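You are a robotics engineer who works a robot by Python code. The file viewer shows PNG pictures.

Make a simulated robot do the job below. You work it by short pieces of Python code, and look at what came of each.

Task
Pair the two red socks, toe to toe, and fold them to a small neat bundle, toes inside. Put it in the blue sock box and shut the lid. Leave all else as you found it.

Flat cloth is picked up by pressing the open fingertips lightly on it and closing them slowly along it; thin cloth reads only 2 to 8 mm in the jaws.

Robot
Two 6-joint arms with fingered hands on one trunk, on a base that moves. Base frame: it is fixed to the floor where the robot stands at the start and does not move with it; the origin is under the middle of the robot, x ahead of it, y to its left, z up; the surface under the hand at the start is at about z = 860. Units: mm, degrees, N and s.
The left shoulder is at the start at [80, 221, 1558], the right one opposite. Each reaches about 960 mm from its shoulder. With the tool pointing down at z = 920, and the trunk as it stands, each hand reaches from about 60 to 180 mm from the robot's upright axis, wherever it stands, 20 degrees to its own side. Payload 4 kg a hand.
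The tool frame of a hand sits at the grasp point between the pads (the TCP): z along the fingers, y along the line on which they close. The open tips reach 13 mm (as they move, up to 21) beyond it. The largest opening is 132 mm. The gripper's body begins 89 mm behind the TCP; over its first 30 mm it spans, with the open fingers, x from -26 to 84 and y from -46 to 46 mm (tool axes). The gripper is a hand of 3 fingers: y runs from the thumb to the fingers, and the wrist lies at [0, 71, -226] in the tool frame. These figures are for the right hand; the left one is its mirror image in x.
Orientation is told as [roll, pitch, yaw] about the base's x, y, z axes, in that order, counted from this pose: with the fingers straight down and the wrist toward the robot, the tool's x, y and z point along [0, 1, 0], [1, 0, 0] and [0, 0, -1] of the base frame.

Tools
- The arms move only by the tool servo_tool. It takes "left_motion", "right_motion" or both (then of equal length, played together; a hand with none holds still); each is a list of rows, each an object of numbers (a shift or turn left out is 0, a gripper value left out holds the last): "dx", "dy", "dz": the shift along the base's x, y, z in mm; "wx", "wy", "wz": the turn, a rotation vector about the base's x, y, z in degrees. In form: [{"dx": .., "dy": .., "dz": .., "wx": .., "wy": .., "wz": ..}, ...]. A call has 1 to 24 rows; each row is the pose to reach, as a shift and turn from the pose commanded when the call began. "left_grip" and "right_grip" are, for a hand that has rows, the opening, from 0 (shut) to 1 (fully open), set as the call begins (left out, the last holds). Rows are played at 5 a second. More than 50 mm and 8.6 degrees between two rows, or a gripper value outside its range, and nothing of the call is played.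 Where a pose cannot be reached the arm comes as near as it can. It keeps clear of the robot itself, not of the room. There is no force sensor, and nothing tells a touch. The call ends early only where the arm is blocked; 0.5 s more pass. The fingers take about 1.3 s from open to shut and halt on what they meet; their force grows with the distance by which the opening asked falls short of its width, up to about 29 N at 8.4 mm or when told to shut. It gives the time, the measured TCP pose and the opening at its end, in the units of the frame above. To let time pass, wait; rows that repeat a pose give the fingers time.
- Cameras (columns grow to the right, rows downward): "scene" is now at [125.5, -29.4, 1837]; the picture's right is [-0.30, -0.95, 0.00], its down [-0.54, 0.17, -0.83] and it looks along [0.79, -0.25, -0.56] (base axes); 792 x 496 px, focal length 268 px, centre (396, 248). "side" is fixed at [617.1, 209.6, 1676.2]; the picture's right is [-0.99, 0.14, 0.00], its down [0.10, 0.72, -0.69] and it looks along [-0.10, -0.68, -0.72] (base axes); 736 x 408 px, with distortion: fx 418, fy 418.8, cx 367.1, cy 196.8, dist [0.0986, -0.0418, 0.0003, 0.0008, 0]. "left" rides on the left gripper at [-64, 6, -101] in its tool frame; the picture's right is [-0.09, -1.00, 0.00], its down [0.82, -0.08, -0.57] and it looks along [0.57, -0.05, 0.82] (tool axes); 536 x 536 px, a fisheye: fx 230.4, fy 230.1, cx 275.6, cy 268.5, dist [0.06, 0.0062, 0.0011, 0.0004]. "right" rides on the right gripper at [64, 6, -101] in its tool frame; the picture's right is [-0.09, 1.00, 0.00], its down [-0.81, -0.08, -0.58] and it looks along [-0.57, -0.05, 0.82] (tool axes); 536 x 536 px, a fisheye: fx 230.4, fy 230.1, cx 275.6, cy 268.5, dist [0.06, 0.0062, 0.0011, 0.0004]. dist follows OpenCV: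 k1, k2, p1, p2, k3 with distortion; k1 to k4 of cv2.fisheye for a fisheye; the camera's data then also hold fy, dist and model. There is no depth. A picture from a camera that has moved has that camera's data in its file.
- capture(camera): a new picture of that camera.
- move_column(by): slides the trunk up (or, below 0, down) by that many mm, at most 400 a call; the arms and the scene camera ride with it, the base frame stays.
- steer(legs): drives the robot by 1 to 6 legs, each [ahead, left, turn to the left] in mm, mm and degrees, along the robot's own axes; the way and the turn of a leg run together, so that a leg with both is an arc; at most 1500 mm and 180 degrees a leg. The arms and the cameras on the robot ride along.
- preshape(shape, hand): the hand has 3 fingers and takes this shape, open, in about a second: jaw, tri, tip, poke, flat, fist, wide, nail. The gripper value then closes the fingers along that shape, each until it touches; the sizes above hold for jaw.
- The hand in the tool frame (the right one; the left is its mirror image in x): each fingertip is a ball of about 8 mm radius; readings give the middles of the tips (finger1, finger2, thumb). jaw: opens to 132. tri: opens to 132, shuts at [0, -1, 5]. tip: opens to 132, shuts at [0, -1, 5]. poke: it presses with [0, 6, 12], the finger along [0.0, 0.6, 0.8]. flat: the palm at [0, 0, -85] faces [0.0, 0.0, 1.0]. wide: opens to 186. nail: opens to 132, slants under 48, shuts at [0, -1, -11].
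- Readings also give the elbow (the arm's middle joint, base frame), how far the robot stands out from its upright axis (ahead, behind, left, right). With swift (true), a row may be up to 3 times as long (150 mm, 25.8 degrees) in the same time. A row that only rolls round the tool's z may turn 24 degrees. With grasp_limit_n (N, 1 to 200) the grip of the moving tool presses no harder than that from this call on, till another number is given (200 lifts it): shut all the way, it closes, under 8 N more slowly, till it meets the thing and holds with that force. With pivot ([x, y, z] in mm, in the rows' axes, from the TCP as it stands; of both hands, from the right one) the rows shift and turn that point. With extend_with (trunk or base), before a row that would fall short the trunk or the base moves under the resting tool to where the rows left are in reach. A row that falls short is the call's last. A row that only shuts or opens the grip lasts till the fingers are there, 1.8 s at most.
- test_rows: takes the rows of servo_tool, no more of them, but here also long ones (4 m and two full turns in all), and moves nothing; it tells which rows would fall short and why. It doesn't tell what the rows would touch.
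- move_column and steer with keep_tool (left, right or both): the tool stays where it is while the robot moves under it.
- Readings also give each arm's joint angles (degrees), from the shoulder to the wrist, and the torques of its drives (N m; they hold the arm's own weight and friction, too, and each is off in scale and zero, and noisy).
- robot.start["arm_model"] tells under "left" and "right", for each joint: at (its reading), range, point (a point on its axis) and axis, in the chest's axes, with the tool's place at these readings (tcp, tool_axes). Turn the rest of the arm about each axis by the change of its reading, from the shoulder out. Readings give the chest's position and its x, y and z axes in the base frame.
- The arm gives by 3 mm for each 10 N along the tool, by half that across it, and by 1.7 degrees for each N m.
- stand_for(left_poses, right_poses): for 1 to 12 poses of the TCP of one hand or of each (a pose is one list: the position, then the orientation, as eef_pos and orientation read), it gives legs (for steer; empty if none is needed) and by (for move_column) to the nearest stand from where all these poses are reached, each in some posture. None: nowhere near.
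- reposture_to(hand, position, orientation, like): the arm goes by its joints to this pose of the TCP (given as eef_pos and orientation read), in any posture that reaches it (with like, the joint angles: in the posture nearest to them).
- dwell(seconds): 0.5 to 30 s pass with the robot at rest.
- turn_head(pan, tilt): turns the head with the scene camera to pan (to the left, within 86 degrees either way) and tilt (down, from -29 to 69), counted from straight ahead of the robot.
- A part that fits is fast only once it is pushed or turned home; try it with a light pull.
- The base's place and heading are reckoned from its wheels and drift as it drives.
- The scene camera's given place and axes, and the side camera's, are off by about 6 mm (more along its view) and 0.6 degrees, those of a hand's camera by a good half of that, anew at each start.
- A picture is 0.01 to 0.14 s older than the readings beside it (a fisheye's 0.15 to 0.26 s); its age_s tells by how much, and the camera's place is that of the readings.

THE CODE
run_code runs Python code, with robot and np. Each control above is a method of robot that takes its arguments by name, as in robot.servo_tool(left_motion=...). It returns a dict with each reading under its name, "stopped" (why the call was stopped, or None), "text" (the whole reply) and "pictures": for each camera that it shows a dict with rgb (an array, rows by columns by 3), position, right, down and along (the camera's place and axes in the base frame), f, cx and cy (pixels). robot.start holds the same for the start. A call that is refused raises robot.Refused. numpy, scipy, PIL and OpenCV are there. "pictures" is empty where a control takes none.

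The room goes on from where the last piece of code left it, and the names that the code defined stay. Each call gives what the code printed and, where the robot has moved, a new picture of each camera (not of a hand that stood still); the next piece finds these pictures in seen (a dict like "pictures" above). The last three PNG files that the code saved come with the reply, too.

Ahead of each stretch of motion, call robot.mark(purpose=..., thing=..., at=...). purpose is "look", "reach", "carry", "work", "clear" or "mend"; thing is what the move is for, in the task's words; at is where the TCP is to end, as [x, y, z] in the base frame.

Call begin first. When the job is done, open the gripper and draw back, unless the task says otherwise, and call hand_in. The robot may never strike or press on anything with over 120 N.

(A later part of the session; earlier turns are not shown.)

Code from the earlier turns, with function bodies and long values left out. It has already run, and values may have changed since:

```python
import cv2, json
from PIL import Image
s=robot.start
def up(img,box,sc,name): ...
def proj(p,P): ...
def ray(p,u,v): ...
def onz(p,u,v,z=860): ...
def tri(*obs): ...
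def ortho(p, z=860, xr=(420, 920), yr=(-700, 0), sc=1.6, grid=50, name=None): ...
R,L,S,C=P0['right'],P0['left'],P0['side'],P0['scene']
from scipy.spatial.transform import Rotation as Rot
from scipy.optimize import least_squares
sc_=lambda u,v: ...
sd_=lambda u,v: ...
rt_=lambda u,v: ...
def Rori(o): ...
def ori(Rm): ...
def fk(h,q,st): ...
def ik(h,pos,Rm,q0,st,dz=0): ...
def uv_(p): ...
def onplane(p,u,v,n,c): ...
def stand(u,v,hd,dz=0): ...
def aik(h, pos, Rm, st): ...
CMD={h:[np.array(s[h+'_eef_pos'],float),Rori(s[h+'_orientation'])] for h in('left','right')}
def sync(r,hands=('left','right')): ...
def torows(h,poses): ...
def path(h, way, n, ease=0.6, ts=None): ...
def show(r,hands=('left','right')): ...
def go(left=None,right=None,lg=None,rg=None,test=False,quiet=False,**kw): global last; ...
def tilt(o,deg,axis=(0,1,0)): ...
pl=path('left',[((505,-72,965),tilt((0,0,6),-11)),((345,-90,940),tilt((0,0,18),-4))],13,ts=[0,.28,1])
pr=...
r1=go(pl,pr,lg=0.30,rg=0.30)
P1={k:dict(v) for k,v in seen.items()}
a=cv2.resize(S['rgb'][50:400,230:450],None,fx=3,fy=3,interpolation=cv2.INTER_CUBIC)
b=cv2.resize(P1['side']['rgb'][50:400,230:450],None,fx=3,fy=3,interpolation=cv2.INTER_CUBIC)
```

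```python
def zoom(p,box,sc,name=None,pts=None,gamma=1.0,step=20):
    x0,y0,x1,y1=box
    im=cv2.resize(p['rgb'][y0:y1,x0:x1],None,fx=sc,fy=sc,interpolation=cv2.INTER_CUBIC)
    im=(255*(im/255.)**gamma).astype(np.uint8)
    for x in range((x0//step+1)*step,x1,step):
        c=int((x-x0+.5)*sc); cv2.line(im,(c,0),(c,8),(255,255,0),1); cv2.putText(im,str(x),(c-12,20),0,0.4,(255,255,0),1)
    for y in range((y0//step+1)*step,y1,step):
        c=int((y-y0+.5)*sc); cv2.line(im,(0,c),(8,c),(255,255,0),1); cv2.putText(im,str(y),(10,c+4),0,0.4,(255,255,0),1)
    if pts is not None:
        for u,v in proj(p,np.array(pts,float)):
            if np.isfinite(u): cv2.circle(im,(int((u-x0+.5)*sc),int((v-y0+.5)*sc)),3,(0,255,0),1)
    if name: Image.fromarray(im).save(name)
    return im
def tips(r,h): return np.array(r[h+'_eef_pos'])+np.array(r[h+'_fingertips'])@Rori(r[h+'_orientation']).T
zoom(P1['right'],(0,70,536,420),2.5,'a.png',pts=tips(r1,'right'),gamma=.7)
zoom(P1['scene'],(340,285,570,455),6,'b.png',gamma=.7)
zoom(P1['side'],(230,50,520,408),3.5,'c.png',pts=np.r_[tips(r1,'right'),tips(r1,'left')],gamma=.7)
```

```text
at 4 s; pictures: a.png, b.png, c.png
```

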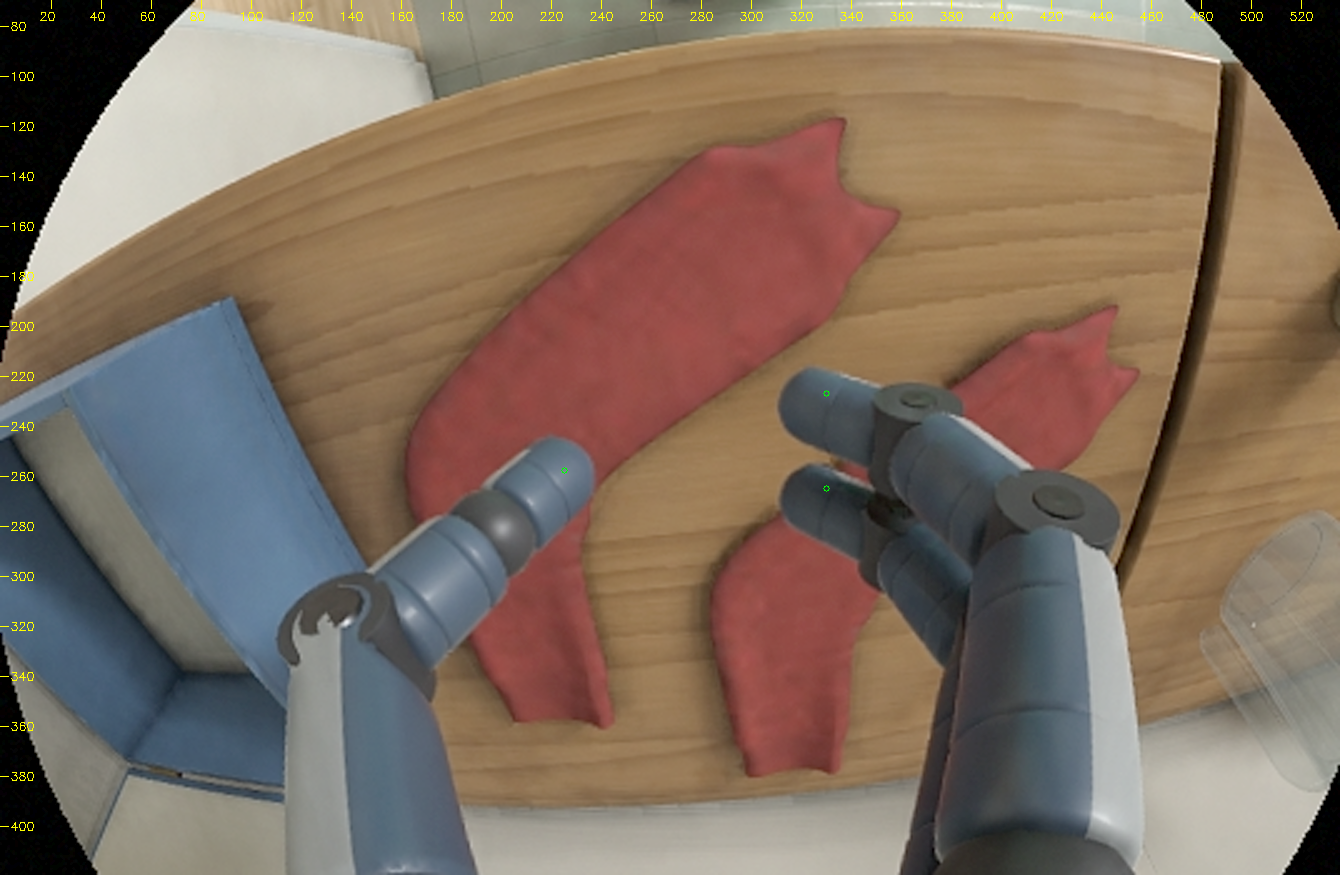

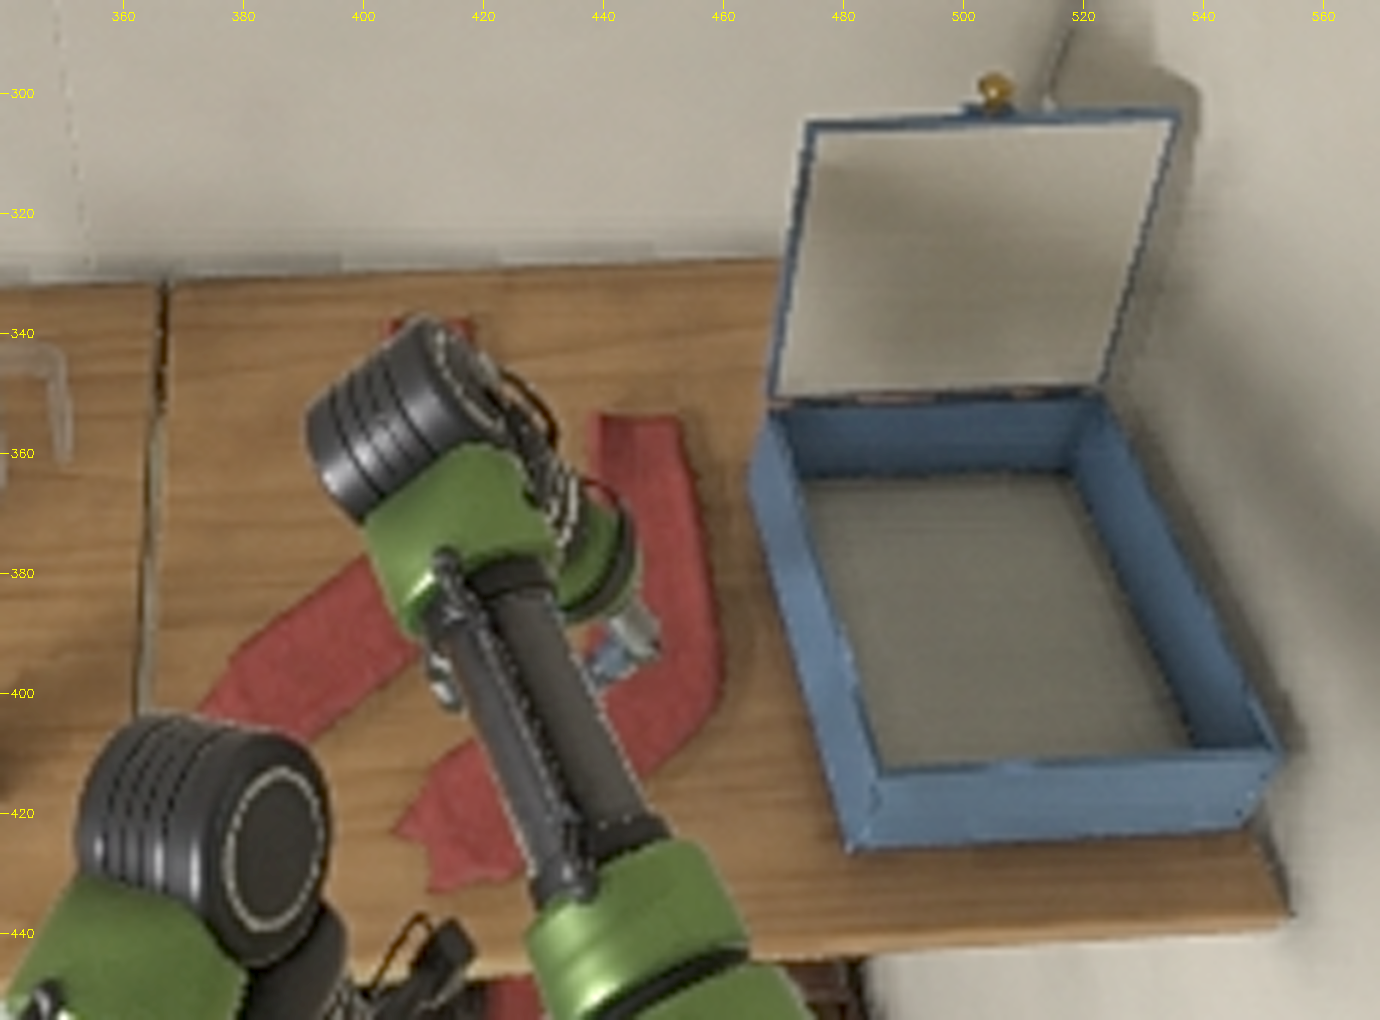

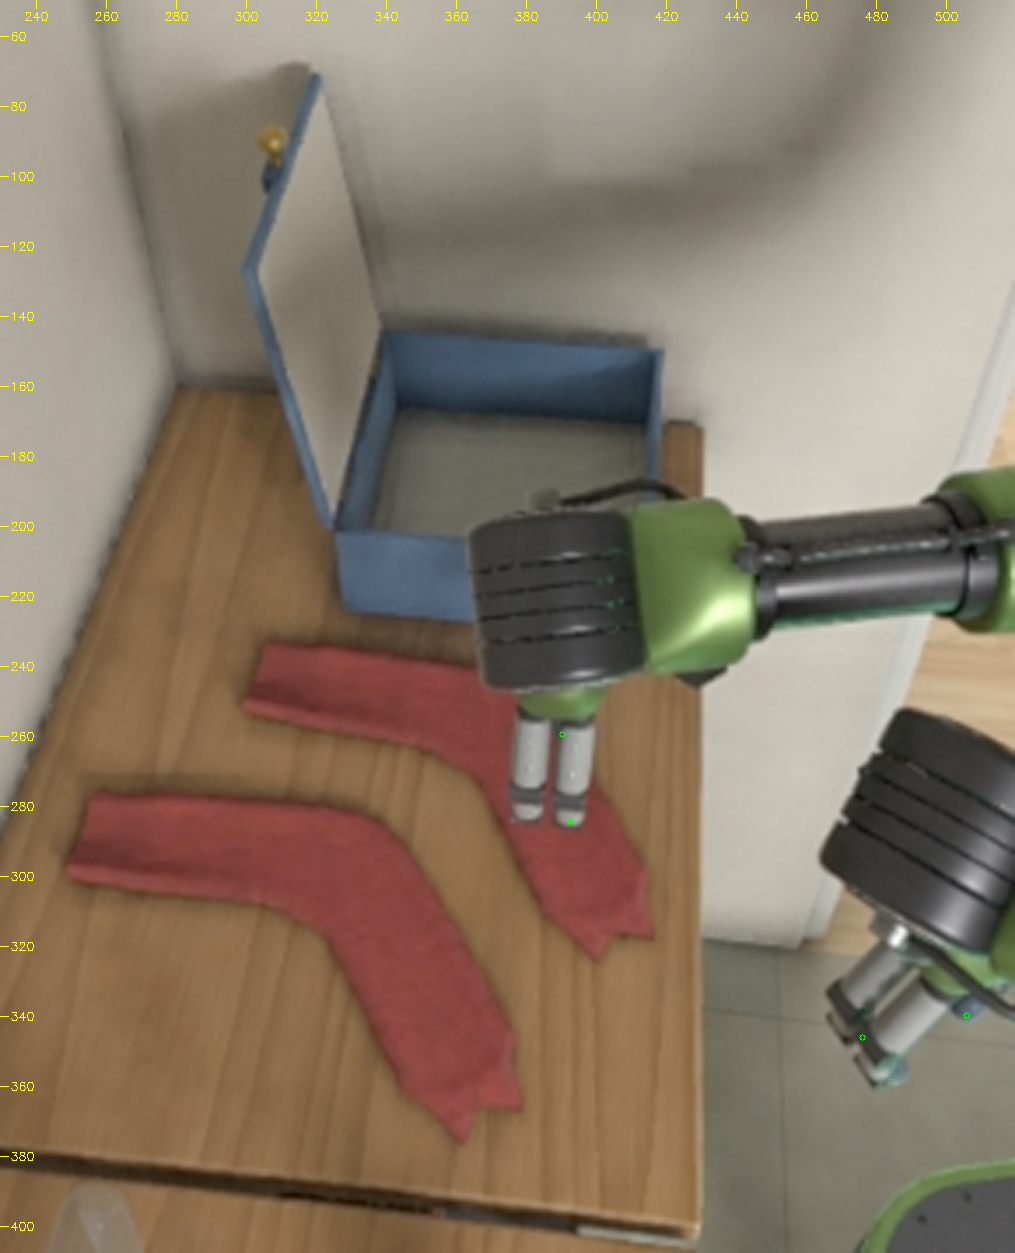

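```python
def Z(o,sc): return lambda X,Y:(o[0]+X/sc-.5,o[1]+Y/sc-.5)
zR1,zR0,zC1,zS1=Z((0,70),2.5),Z((0,0),2),Z((340,285),6),Z((230,50),3.5)
OBS=[]
def add(cam,p,z,d,w=1.):
    for k,v in d.items(): OBS.append((cam,p,k,np.array(z(*v)),w))
add('right',P1['right'],zR1,dict(Bn=(845,118),Bf=(901,211),An=(1116,306),Af=(1139,370),tFL=(1221,61),bFL=(232,297),rBR=(127,765),cBl=(611,727),cAl=(838,772)))
add('right',R,zR0,dict(Af=(468,81),An=(373,130),Bf=(286,364),Bn=(225,398),bBL=(608,745),rBL=(614,850),cBl=(722,675),cAl=(934,517)))
add('left',L,zR0,dict(Af=(503,337),An=(576,321),Bf=(723,176),Bn=(797,175),tFL=(704,456)))
add('scene',P1['scene'],zC1,dict(Bf=(392,830),Bn=(430,892),bFL=(848,852),rFL=(878,772),rFR=(1282,750),bFR=(1243,829),rBL=(768,405),rBR=(1103,392),lTL=(807,120),lTR=(1178,110),knob=(995,89),cBl=(592,413)),1.5)
add('side',P1['side'],zS1,dict(Af=(462,1143),An=(523,1110),Bf=(598,962),Bn=(654,938),tFL=(700,1230),bBL=(343,610),rBL=(335,530),rBR=(383,330),rFR=(664,350),lTL=(248,270),lTR=(317,73),knob=(271,140),cBl=(247,703),cAl=(70,870)),1.5)
add('side',S,Z((180,50),3),dict(bFL=(703,546)),1.5)
add('right',P1['right'],zR1,dict(th1=(556,474),f11=(815,405),f21=(814,497)),.5)
T1=tips(r1,'right'); KN=dict(f11=T1[0],f21=T1[1],th1=T1[2])
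def corr(p,c):
    q=dict(p); A=np.array([p['right'],p['down'],p['along']]).T
    q['position']=p['position']+A@c[:3]; A2=A@Rot.from_rotvec(np.radians(c[3:])).as_matrix()
    q['right'],q['down'],q['along']=A2.T; return q
cams=['right','left','scene','side']; free=['Bn','Bf','An','Af','cBl','cAl','lTL','lTR','knob']
init=dict(Bn=(455,-193,862),Bf=(492,-184,862),An=(552,-103,862),Af=(586,-92,862),cBl=(690,-400,875),cAl=(805,-290,875),lTL=(650,-470,1170),lTR=(597,-673,1170),knob=(630,-572,1190))
def unpack(x):
    cc={c:x[6*i:6*i+6] for i,c in enumerate(cams)}; k=24
    zt,bx,by,ba,W,D,H,tx,ty=x[k:k+9];k+=9
    pts={n:x[k+3*i:k+3*i+3] for i,n in enumerate(free)}; pts.update(KN)
    a=np.radians(ba);u=np.array([np.cos(a),np.sin(a),0]);v=np.array([-np.sin(a),np.cos(a),0]);o=np.array([bx,by,zt])
    for n,(i,j) in dict(FL=(0,0),FR=(0,1),BL=(1,0),BR=(1,1)).items():
        pts['b'+n]=o+i*D*u-j*W*v; pts['r'+n]=pts['b'+n]+[0,0,H]
    pts['tFL']=np.array([tx,ty,zt])
    return cc,pts
def res(x):
    cc,pts=unpack(x); r=[]
    for cam,p,k,px,w in OBS: r+=list((proj(corr(p,cc[cam]),pts[k])-px)*w)
    for c in cams:
        f=1 if c in('scene','side') else .55
        r+=list(cc[c][:3]/(4.5*f))+list(cc[c][3:]/(.45*f))
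    return np.array(r)
x0=np.r_[np.zeros(24),860,406,-427,-15,205,210,95,470,-37,np.concatenate([init[n] for n in free])]
sol=least_squares(res,x0); CC,PT=unpack(sol.x)
cov=np.linalg.inv(sol.jac.T@sol.jac)
print('rms',np.sqrt(np.mean(sol.fun**2)),'zt,bx,by,ba,W,D,H',sol.x[24:31],np.sqrt(np.diag(cov))[24:31])
for c in cams: print(c,np.round(CC[c],2).tolist())
for n,p in PT.items(): print(n,p,uv_(p))
print([(c,k,np.round(proj(corr(p,CC[c]),PT[k])-px,1).tolist()) for c,p,k,px,w in OBS if np.abs(proj(corr(p,CC[c]),PT[k])-px).max()>1.3])
```

```text
rms 0.7268985774305651 zt,bx,by,ba,W,D,H [ 857.5  409.  -421.6  -14.7  216.7  218.1   84.8] [1.6 1.  1.5 0.3 1.7 1.2 1.3]
right [1.19, -0.65, 1.87, 0.42, -0.01, 0.15]
left [1.16, -0.31, -4.03, 0.04, 0.04, 0.13]
scene [2.1, 0.66, -6.49, -0.25, 0.29, -0.12]
side [-2.0, 3.5, -1.49, -0.2, 0.03, 0.06]
Bn [ 457.  -191.9  862.5] [490.5 -71.4 862.5]
Bf [ 492.2 -183.2  859.5] [522.4 -54.2 859.5]
An [ 551.1 -104.5  862.1] [559.7  36.8 862.1]
Af [585.8 -92.9 859.4] [590.4  56.7 859.4]
cBl [ 692.5 -394.7  867.8] [ 769.2 -208.8  867.8]
cAl [ 802.  -284.7  869.6] [847.7 -74.9 869.6]
lTL [ 653.8 -483.1 1159.9] [ 754.  -304.1 1159.9]
lTR [ 599.2 -694.9 1158.3] [ 754.1 -522.8 1158.3]
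knob [ 633.3 -591.2 1174.6] [ 761.2 -413.8 1174.6]
f11 [ 501.8 -233.2  948.5] [ 544.2 -100.1  948.5]
f21 [ 524.3 -239.9  949.2] [ 567.7 -101.   949.2]
th1 [ 495.8 -291.3  950.9] [ 553.  -157.8  950.9]
bFL [ 409.  -421.6  857.5] [ 501.5 -305.8  857.5]
rFL [ 409.  -421.6  942.3] [ 501.5 -305.8  942.3]
bFR [ 354.1 -631.2  857.5] [ 500.9 -522.5  857.5]
rFR [ 354.1 -631.2  942.3] [ 500.9 -522.5  942.3]
bBL [ 620.  -476.9  857.5] [ 719.6 -306.5  857.5]
rBL [ 620.  -476.9  942.3] [ 719.6 -306.5  942.3]
bBR [ 565.1 -686.5  857.5] [ 718.9 -523.2  857.5]
rBR [ 565.1 -686.5  942.3] [ 718.9 -523.2  942.3]
tFL [469.5 -36.  857.5] [463.6  82.7 857.5]
[('right', 'Bf', [-1.4, -1.3]), ('right', 'bBL', [-0.4, -1.4]), ('right', 'cBl', [-0.2, 1.7]), ('right', 'cAl', [-0.2, 1.4]), ('left', 'tFL', [-0.1, 1.7]), ('right', 'th1', [0.7, 1.6]), ('right', 'f11', [3.3, -2.4]), ('right', 'f21', [3.6, -0.7])]
at 4 s; pictures: none, as the robot has not moved
```

```python
r2=robot.steer(legs=[[135,-115,0]]); last=r2
sync(r2); print(r2['text'])
```

```text
time: 6.3
left_eef_pos: [479.1, -197.9, 942.1]
left_orientation: [-1.5, -3.8, 18.5]
left_gripper_width: 40.9
left_shape: jaw
left_fingertips: [[-12.1, 28.0, 5.2], [11.9, 28.0, 5.3], [0.2, -28.8, 3.8]]
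left_joint angles: [-42.5, 6.9, 0.0, 86.4, 33.4, -108.5, 66.5]
left_joint torques: [0.19, 13.84, -0.69, 6.77, 0.49, -0.13, -0.14]
left_elbow: [270.8, 54.1, 1188.9]
right_eef_pos: [639.9, -368.9, 956.7]
right_orientation: [0.1, 0.0, 72.6]
right_gripper_width: 39.0
right_shape: jaw
right_fingertips: [[12.0, 28.0, 6.0], [-11.5, 28.5, 5.3], [-0.2, -29.1, 3.6]]
right_joint angles: [-3.3, 9.6, 0.0, 84.6, -38.8, -106.7, -76.2]
right_joint torques: [0.98, 11.2, -0.97, 7.2, -0.42, -0.17, 0.16]
right_elbow: [315.9, -324.4, 1196.4]
trunk travel left (down, up): [-811.0, 29.0]
robot x, y, heading: [135.8, -114.2, 0.2]
stands out: [571.0, 290.0, 322.0, 331.0]
chest position: [135.5, -110.9, 1559.1]
chest axes: [[1.0, 0.0086, -0.0012], [-0.0086, 1.0, 0.0001], [0.0012, -0.0001, 1.0]]
head pan, tilt: [-17.4, 34.1]
at 6 s; pictures: scene, right, left, side
```

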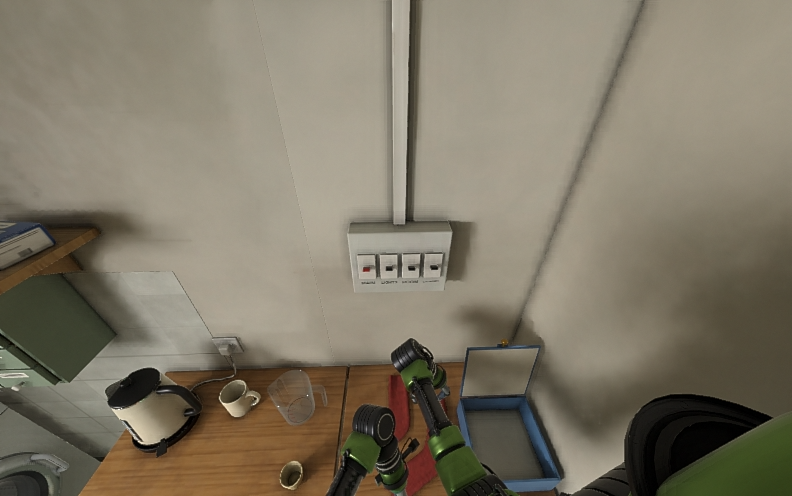

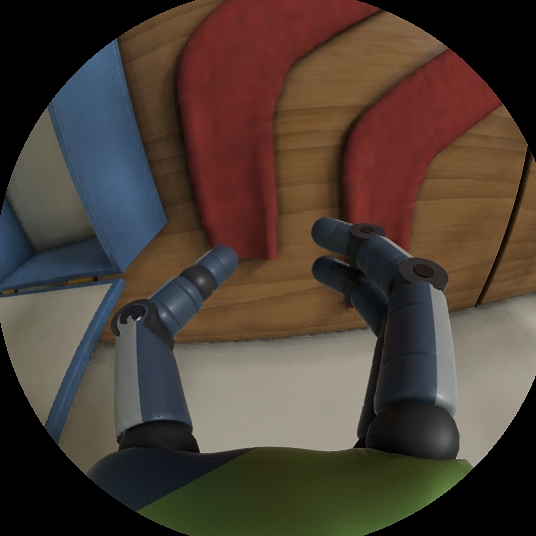

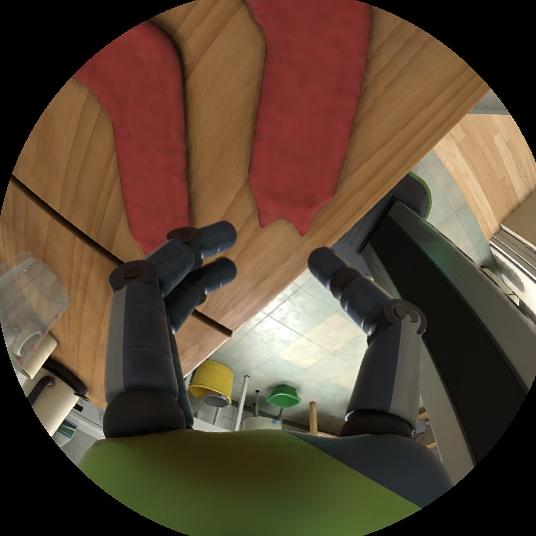

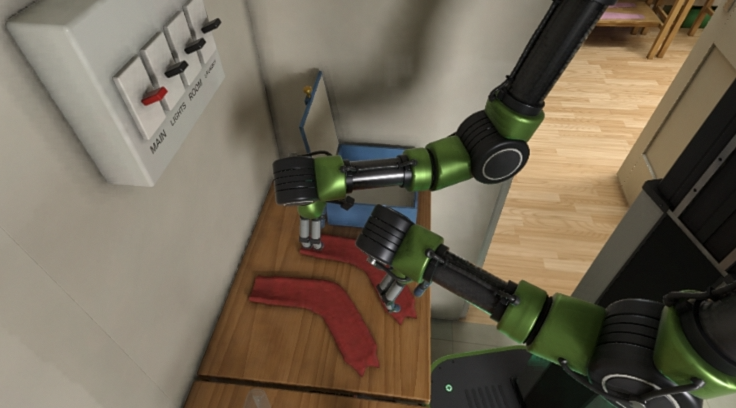

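```python
P2={k:dict(v) for k,v in seen.items()}
def cam(k,P=None): return corr((P or seen)[k],CC[k])
ortho(cam('right'),z=863,xr=(430,880),yr=(-560,-60),sc=2.2,name='a.png')
ortho(cam('left'),z=863,xr=(430,880),yr=(-560,-60),sc=2.2,name='b.png')
ortho(cam('side',P1),z=863,xr=(430,880),yr=(-560,-60),sc=2.2,name='c.png')
print(tri((cam('left'),262,227),(cam('right',P1),*zR1(901,211))))
for n,k,px in [('Bf','left',(262,227)),('Bn','left',(303,236)),('tFL','left',(233,332)),('bBL','right',(167,224)),('rBL','right',(122,273)),('cBl','right',(275,258))]:
    print(n,onz(cam(k),*px,PT[n][2])-PT[n])
```

```text
(array([ 488.8, -185.1,  873.4]), [1.0, 1.0])
Bf [-3.7  5.3  0. ]
Bn [-4.3  5.   0. ]
tFL [-0.3  6.7  0. ]
bBL [-2.2  0.3  0. ]
rBL [-3.5  1.9  0. ]
cBl [-2.7  2.8  0. ]
at 6 s; pictures: a.png, b.png, c.png
```

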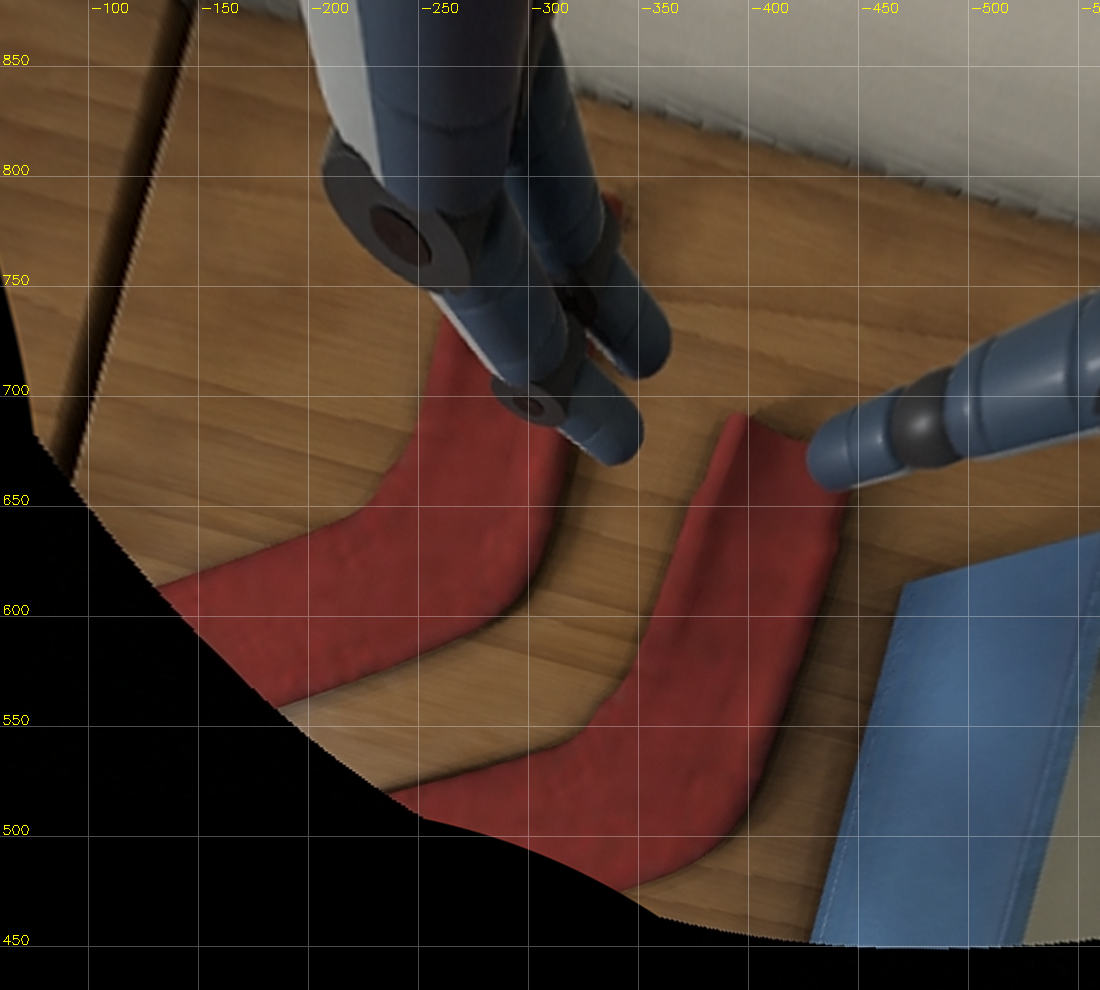

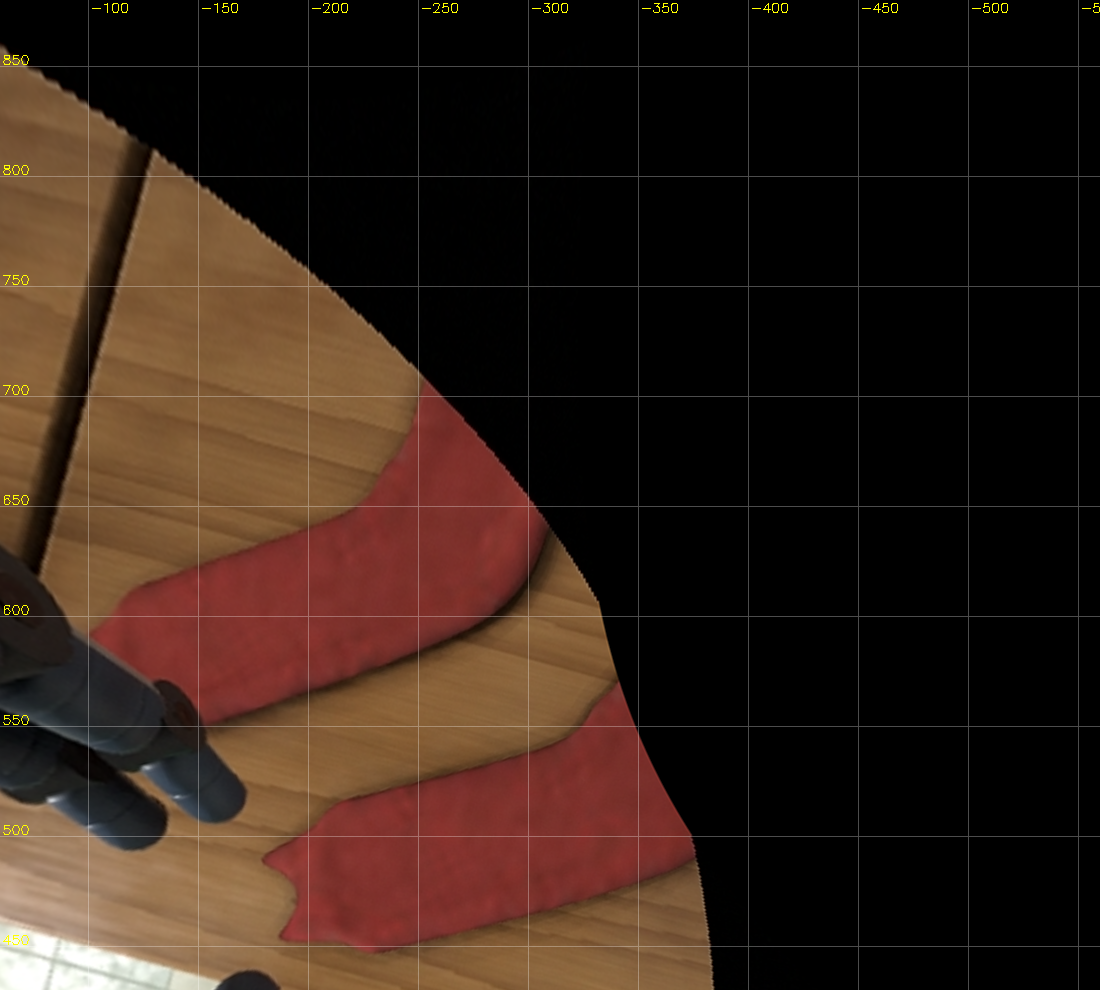

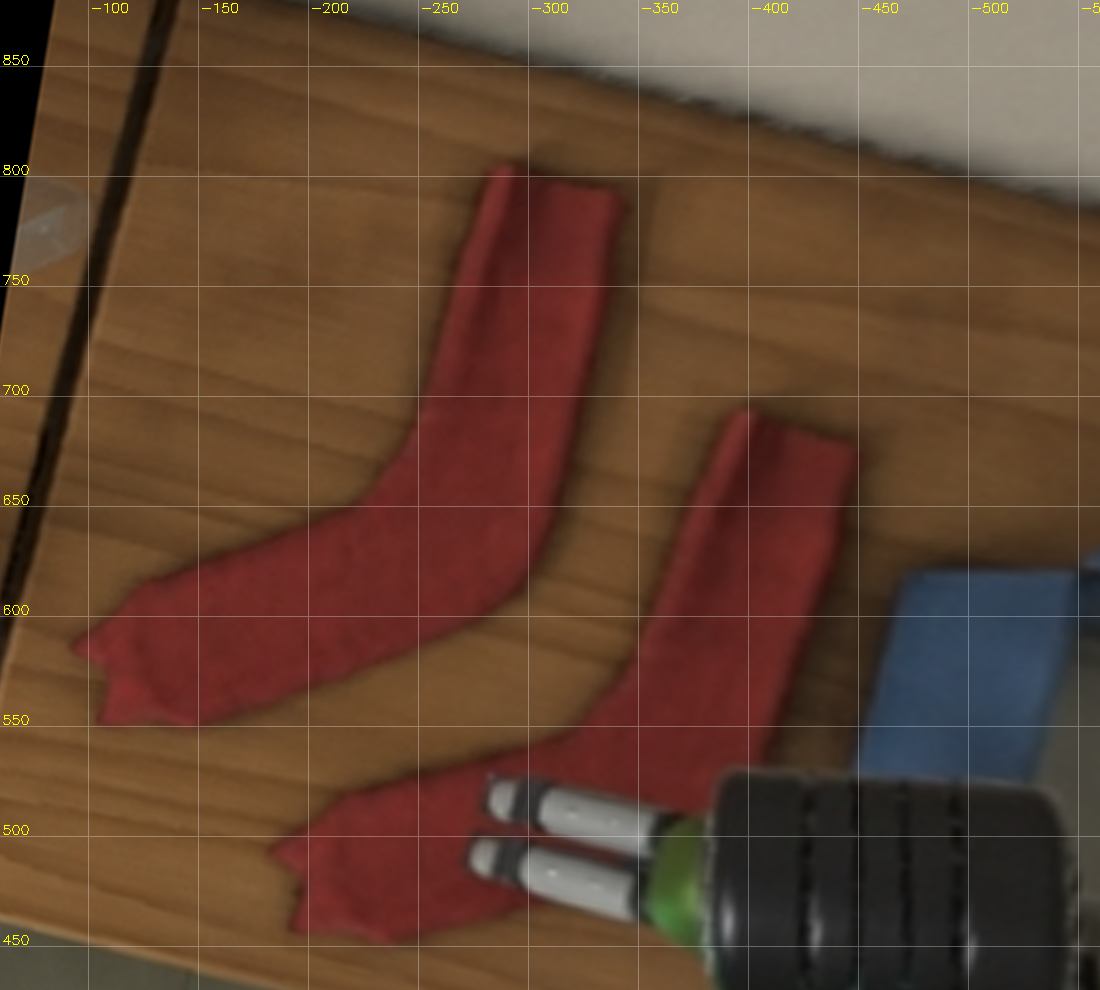

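```python
def lev(yaw,t=1.3):
    # fingers down, thumb tip level with the finger tips
    return Rori((0,0,yaw))@Rot.from_rotvec([np.radians(-t),0,0]).as_matrix()
print((np.array([[12,28,5.3],[0,-29,3.7]])@lev(15).T))
robot.mark(purpose='reach',thing='near red sock',at=[650,-409,874])
pl=path('left',[((484,-228,895),lev(15)),((484,-230,874),lev(15))],8,ts=[0,.62,1])
pr=path('right',[((651,-404,895),lev(71)),((651,-409,874),lev(71))],8,ts=[0,.62,1])
r=go(pl,pr)
```

```text
[[ 24.   18.9  -4.7]
 [-27.9  -7.5  -4.4]]
t 8.3 stopped None
left [ 484.1 -231.   876.3] [ 0.1 -1.5 14.8] w 41.0 | cmd [ 484. -230.  874.] [ 0.  -1.3 15. ]
   tips [[-12.1, 28.0, 5.2], [11.9, 28.0, 5.3], [0.2, -28.8, 3.8]] q [-44.7, 15.7, 0.0, 63.0, 32.8, -99.3, 58.5] tq [-0.03, 15.05, -0.77, 5.56, 0.42, -0.02, -0.17]
right [ 650.3 -409.9  875.1] [-0.2 -1.2 71.3] w 39.5 | cmd [ 651. -409.  874.] [-0.  -1.3 71. ]
   tips [[12.0, 28.0, 6.0], [-11.5, 28.5, 5.3], [-0.3, -27.5, 4.5]] q [2.6, 13.4, 0.0, 66.1, -37.0, -91.9, -70.4] tq [1.11, 10.3, -1.26, 5.4, -0.18, 0.01, 0.19]
at 8 s; pictures: scene, right, left, side
```

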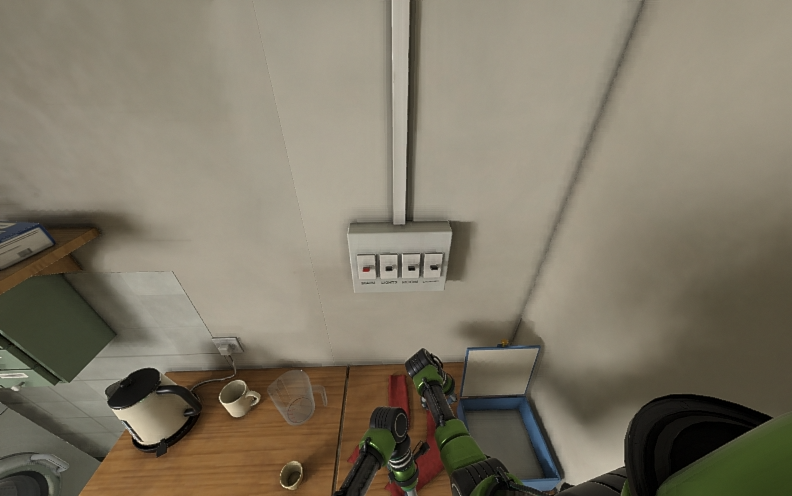

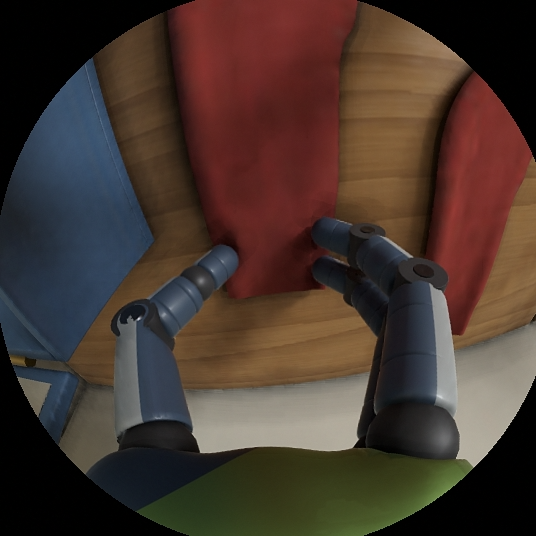

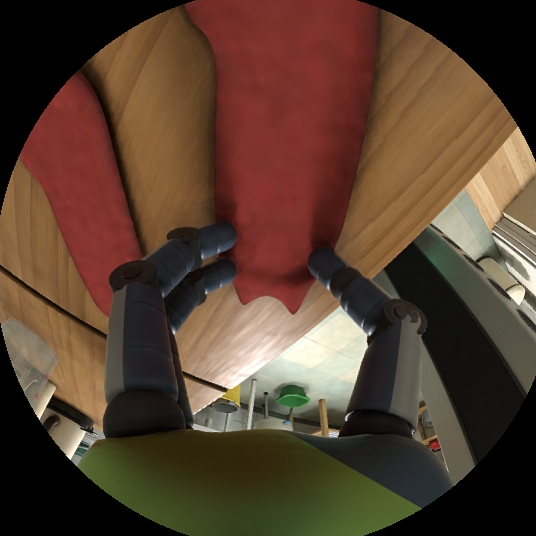

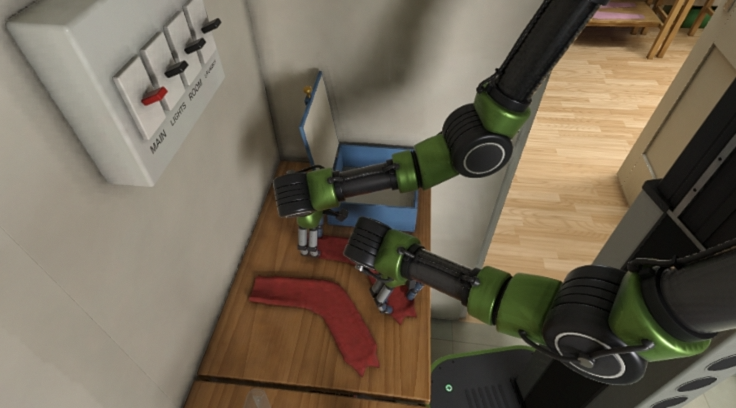

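```python
P3={k:dict(v) for k,v in seen.items()}
def match_z(pa,pb,xr,yr,zs=np.arange(848,872,1.)):
    out=[]
    for z in zs:
        a=ortho(pa,z,xr,yr,2,0)[1].astype(np.float32).mean(2);b=ortho(pb,z,xr,yr,2,0)[1].astype(np.float32).mean(2)
        a=cv2.GaussianBlur(a,(0,0),1.5)-cv2.GaussianBlur(a,(0,0),8);b=cv2.GaussianBlur(b,(0,0),1.5)-cv2.GaussianBlur(b,(0,0),8)
        out.append((a*b).sum()/np.sqrt((a*a).sum()*(b*b).sum()))
    i=int(np.argmax(out)); return zs[i],round(float(out[i]),2)
print(match_z(cam('right',P2),cam('right',P3),(580,640),(-345,-318)),match_z(cam('right',P2),cam('right',P3),(560,610),(-455,-435)),match_z(cam('right',P2),cam('right',P3),(720,770),(-430,-380)))
print(match_z(cam('left',P2),cam('left',P3),(535,560),(-260,-205)),match_z(cam('left',P2),cam('left',P3),(425,448),(-330,-270)))
print(tri((cam('right',P2),167,224),(cam('right',P3),154.5,240)),tri((cam('left',P2),262,227),(cam('left',P3),244,304)),tri((cam('left',P2),303,236),(cam('left',P3),294,314)))
zoom(seen['right'],(150,150,400,350),4,'a.png',gamma=.6);zoom(seen['left'],(150,150,400,350),4,'b.png',gamma=.6);
```

```text
(np.float64(849.0), 0.86) (np.float64(857.0), 0.8) (np.float64(859.0), 0.94)
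(np.float64(871.0), 0.31) (np.float64(856.0), 0.97)
(array([ 622. , -492.4,  833.6]), [0.2, 0.2]) (array([ 488.4, -177.1,  857.7]), [0.0, 0.0]) (array([ 453.5, -187.8,  864.9]), [0.2, 0.2])
at 8 s; pictures: a.png, b.png
```

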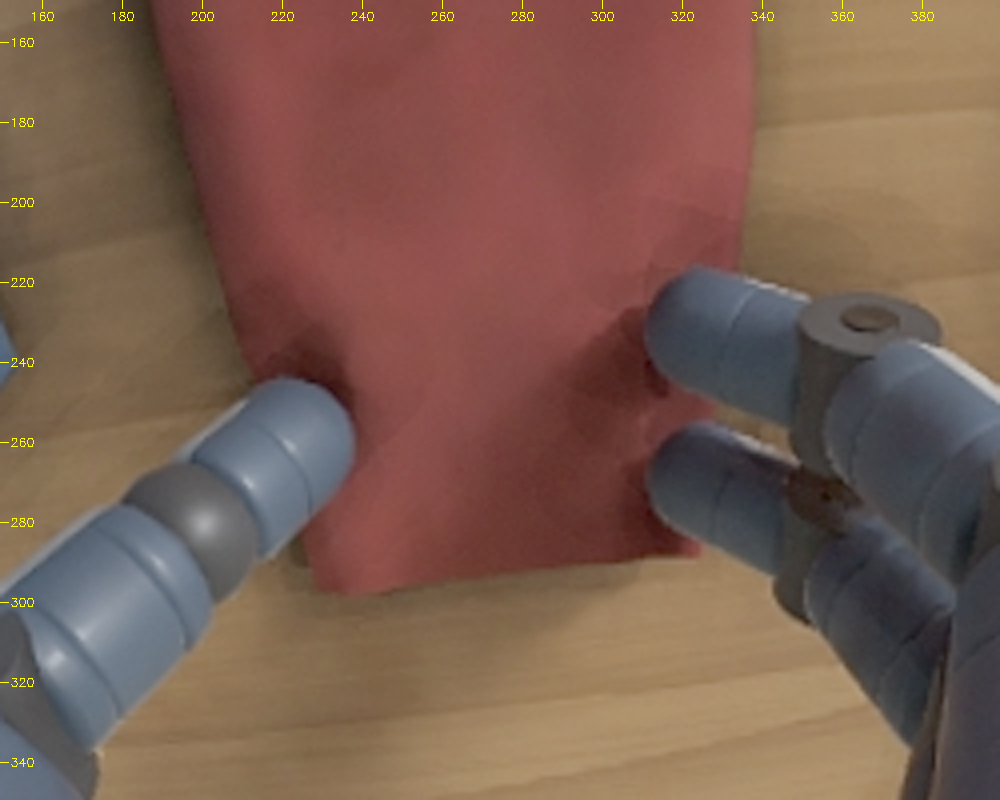

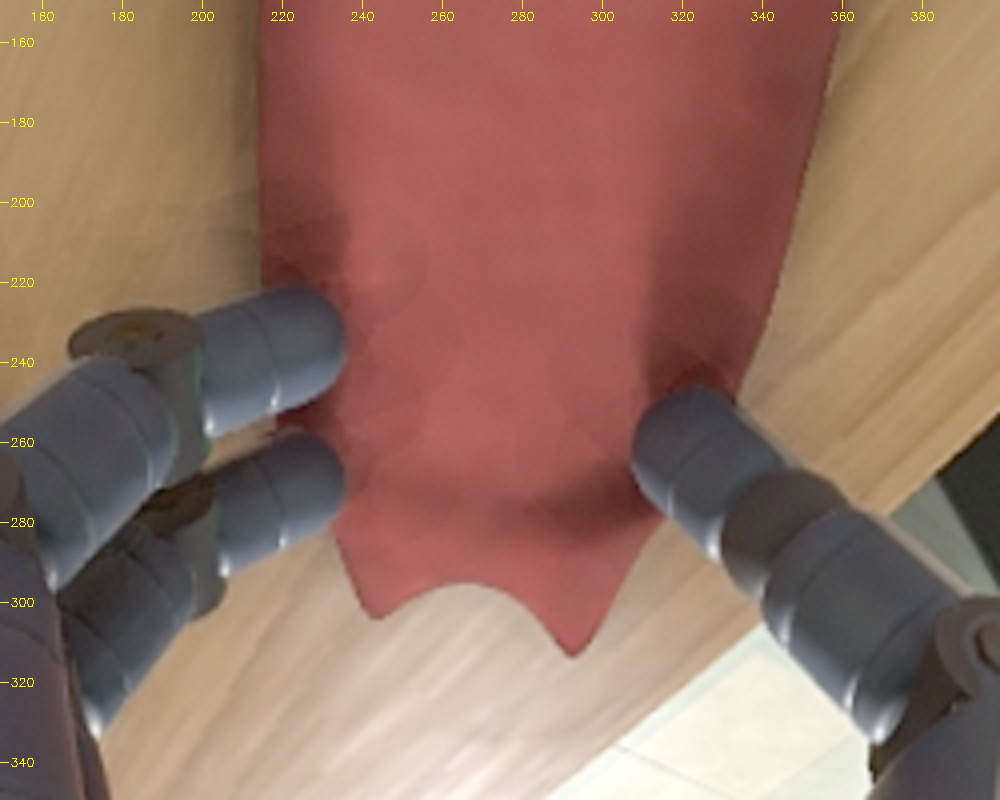

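```python
def hold(h,n=1): return [(CMD[h][0].copy(),CMD[h][1].copy())]*n
r=go(path('left',[((484.5,-230,870),lev(15))],1),path('right',[((651,-409,870.5),lev(71))],1))
r=go(hold('left',4),hold('right',4),lg=0,rg=0,grasp_limit_n=7)
```

```text
t 9.1 stopped None
left [ 484.7 -232.6  875.2] [-0.1 -0.9 14.9] w 41.3 | cmd [ 484.5 -230.   870. ] [ 0.  -1.3 15. ]
   tips [[-12.1, 28.0, 5.2], [11.9, 28.0, 5.3], [0.1, -27.7, 3.8]] q [-44.4, 16.1, 0.0, 62.1, 33.1, -99.2, 57.9] tq [0.57, 11.34, -0.77, 2.57, -0.73, 0.69, -0.21]
right [ 650.2 -410.7  875.5] [-0.3 -1.1 71.2] w 40.5 | cmd [ 651.  -409.   870.5] [-0.  -1.3 71. ]
   tips [[12.0, 28.0, 6.0], [-11.5, 28.5, 5.3], [-0.1, -27.5, 2.6]] q [2.5, 13.8, 0.0, 65.4, -37.1, -91.7, -70.1] tq [0.9, 8.61, -1.5, 3.51, 0.09, 0.37, 0.34]
t 10.6 stopped None
left [ 485.3 -231.6  876.2] [-0.2 -1.2 14.9] w 22.0 | cmd [ 484.5 -230.   870. ] [ 0.  -1.3 15. ]
   tips [[-11.2, 10.8, 5.3], [12.4, 10.8, 4.2], [-0.6, -26.8, 4.5]] q [-44.4, 16.1, 0.0, 62.2, 33.1, -99.2, 58.0] tq [-0.16, 10.33, -0.6, 2.28, -0.69, 0.55, -0.14]
right [ 651.7 -410.3  875.8] [-0.3 -1.2 71.4] w 11.6 | cmd [ 651.  -409.   870.5] [-0.  -1.3 71. ]
   tips [[11.7, 13.4, 5.3], [-12.3, 13.8, 5.3], [0.2, -15.0, 4.3]] q [2.6, 13.8, 0.0, 65.5, -37.0, -91.5, -70.2] tq [1.08, 7.0, -1.31, 3.12, 0.38, 0.05, 0.04]
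at 11 s; pictures: scene, right, left, side
```

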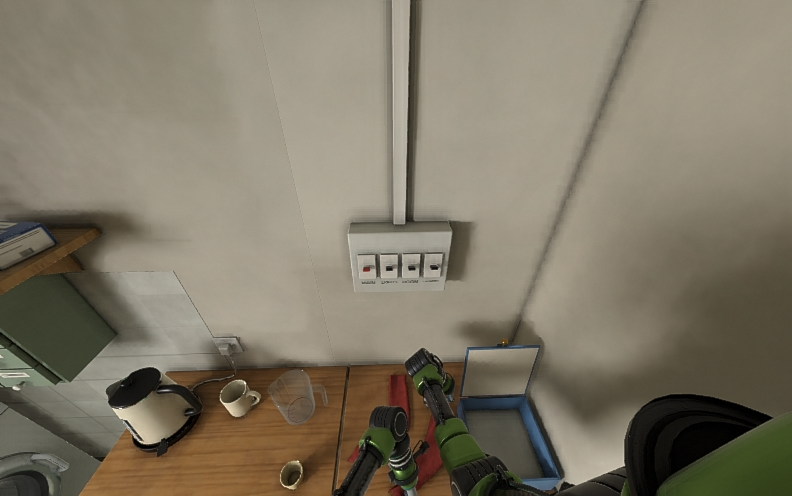

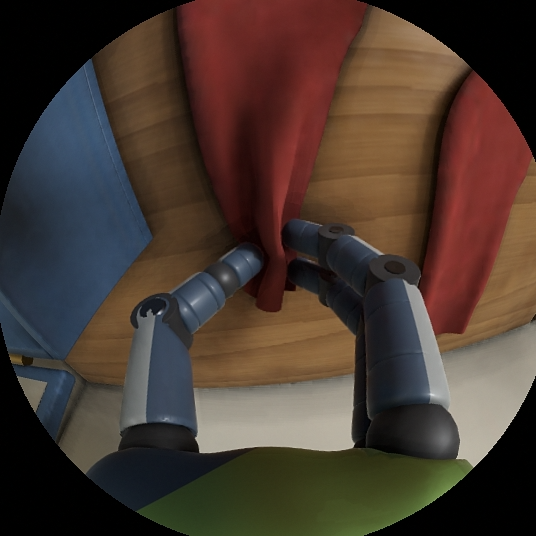

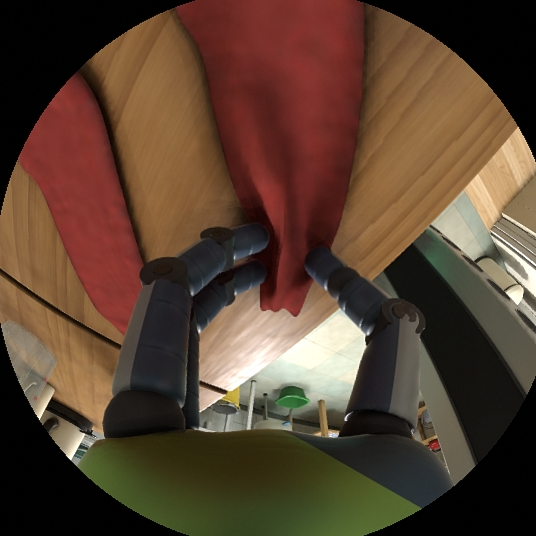

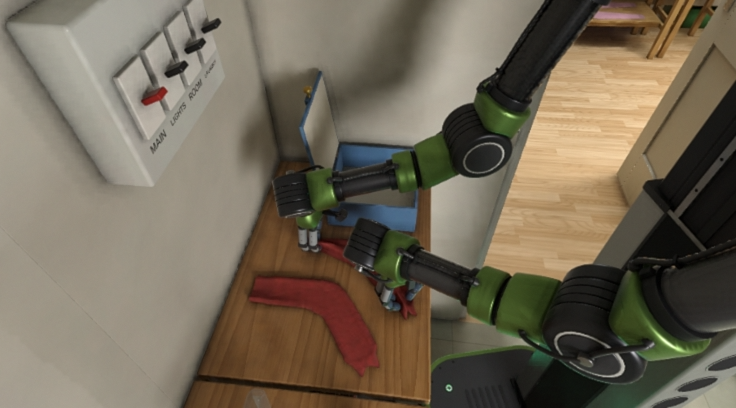

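```python
pl=path('left',[((484.5,-230,873),lev(15))],1);pr=path('right',[((651,-409,874),lev(71))],1)
r=go(pl*3,pr*3,lg=0,rg=0,grasp_limit_n=20)
```

```text
t 12.6 stopped None
left [ 486.3 -231.6  872.7] [ 0.  -1.4 15. ] w 8.9 | cmd [ 484.5 -230.   873. ] [ 0.  -1.3 15. ]
   tips [[-12.3, -2.5, 2.5], [11.7, -2.8, 2.2], [0.8, -17.7, 1.1]] q [-44.6, 15.7, 0.0, 62.7, 32.8, -99.0, 58.3] tq [-0.39, 13.93, -0.86, 6.16, 0.16, -0.38, -0.05]
right [ 651.7 -410.6  875.6] [-0.1 -1.3 71.3] w 0.0 | cmd [ 651. -409.  874.] [-0.  -1.3 71. ]
   tips [[11.9, 5.0, 4.5], [-11.9, 4.7, 4.7], [-0.5, -7.8, 3.5]] q [2.6, 13.5, 0.0, 66.1, -36.9, -91.8, -70.5] tq [1.39, 9.29, -1.08, 6.11, -0.24, -0.14, 0.16]
at 13 s; pictures: scene, right, left, side
```

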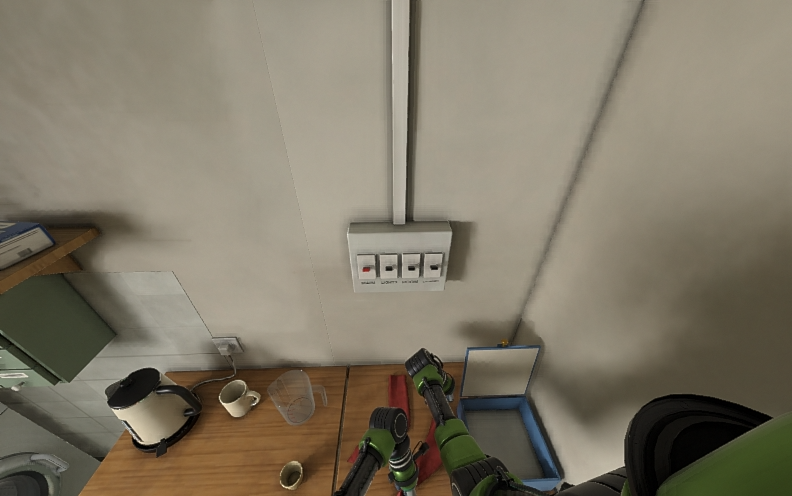

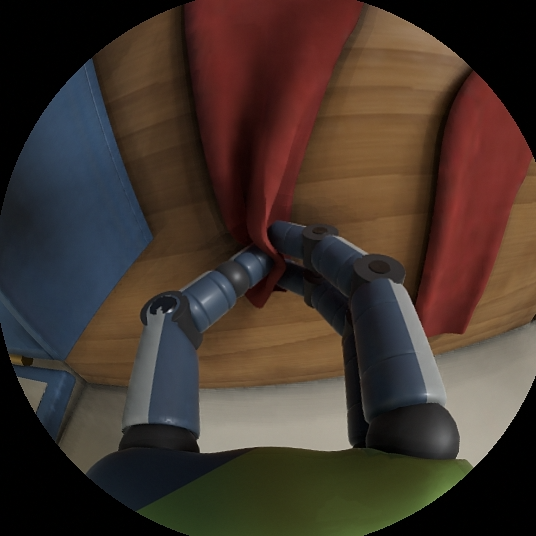

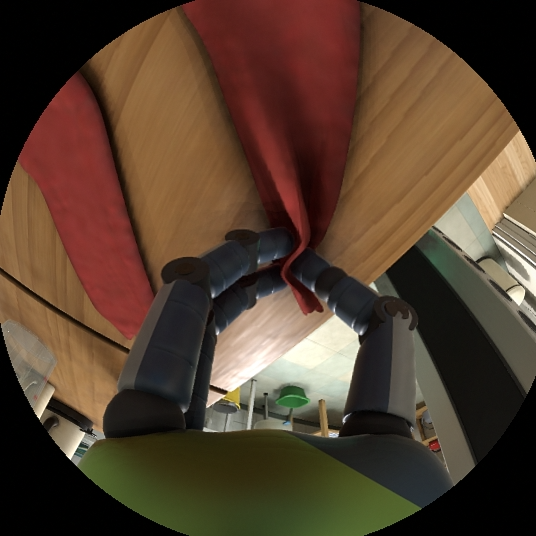

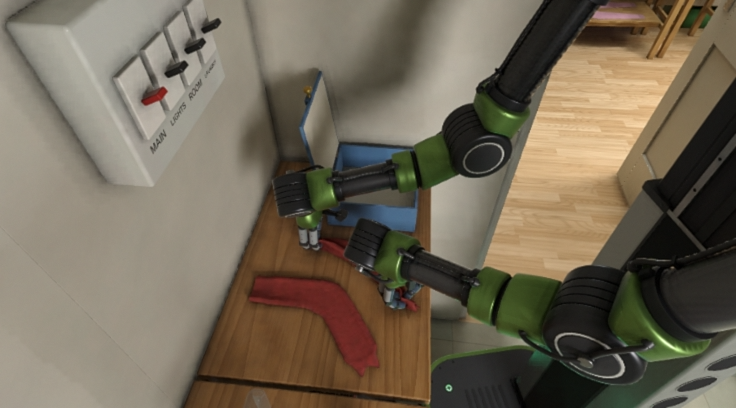

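```python
robot.mark(purpose='carry',thing='near red sock onto the other',at=[762,-303,882])
def rot(Rm,deg,axis): return Rot.from_rotvec(np.array(axis,float)/np.linalg.norm(axis)*np.radians(deg)).as_matrix()@Rm
ch=np.array([0.70,-0.71,0])  # chord, toe to cuff
pl=path('left',[((492,-222,915),rot(lev(15.5),5,ch)),((533,-188,975),rot(lev(17),14,ch))],9,ts=[0,.4,1])
pr=path('right',[((658,-398,915),rot(lev(71.5),3,ch)),((697,-367,975),rot(lev(73),8,ch))],9,ts=[0,.4,1])
for h,p in(('left',pl),('right',pr)):
    for k in (2,5,8):
        q,D,pts=aik(h,*p[k],last);print(h,q,round(D),uv_(pts[3]),uv_(pts[5]))
t=go(pl,pr,test=True)
```

```text
left [ -45.1   14.3    0.    70.    30.4 -103.3   62.7] 631 [ 288.2   94.5 1204.8] [ 579.3  -74.6 1133.6]
left [ -45.    13.3    0.    79.2   25.7 -109.9   67.5] 601 [ 282.9   98.  1202.6] [ 580.4  -73.6 1180. ]
left [ -43.2   13.6    0.    83.6   21.7 -114.6   68. ] 586 [ 286.8  100.2 1203.4] [ 590.   -62.5 1209.3]
right [  2.3  12.5   0.   72.3 -35.4 -95.1 -72.8] 624 [ 406.3 -241.2 1201.2] [ 735.3 -166.9 1132.9]
right [  1.2  12.7   0.   79.6 -33.3 -99.3 -75.6] 600 [ 406.8 -238.8 1201.5] [ 740.2 -157.2 1178.1]
right [  -0.1   15.2    0.    81.2  -31.8 -101.7  -76.3] 594 [ 420.8 -232.3 1207. ] [ 753.1 -142.9 1208. ]
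every row is in reach
left fingertips at the last pose, as now bent (base frame): [[536.0, -200.0, 970.0], [528.0, -178.0, 973.0], [518.0, -193.0, 969.0]]
right fingertips at the last pose, as now bent (base frame): [[688.0, -359.0, 969.0], [711.0, -367.0, 971.0], [695.0, -375.0, 969.0]]
at 14 s; pictures: scene, side
```

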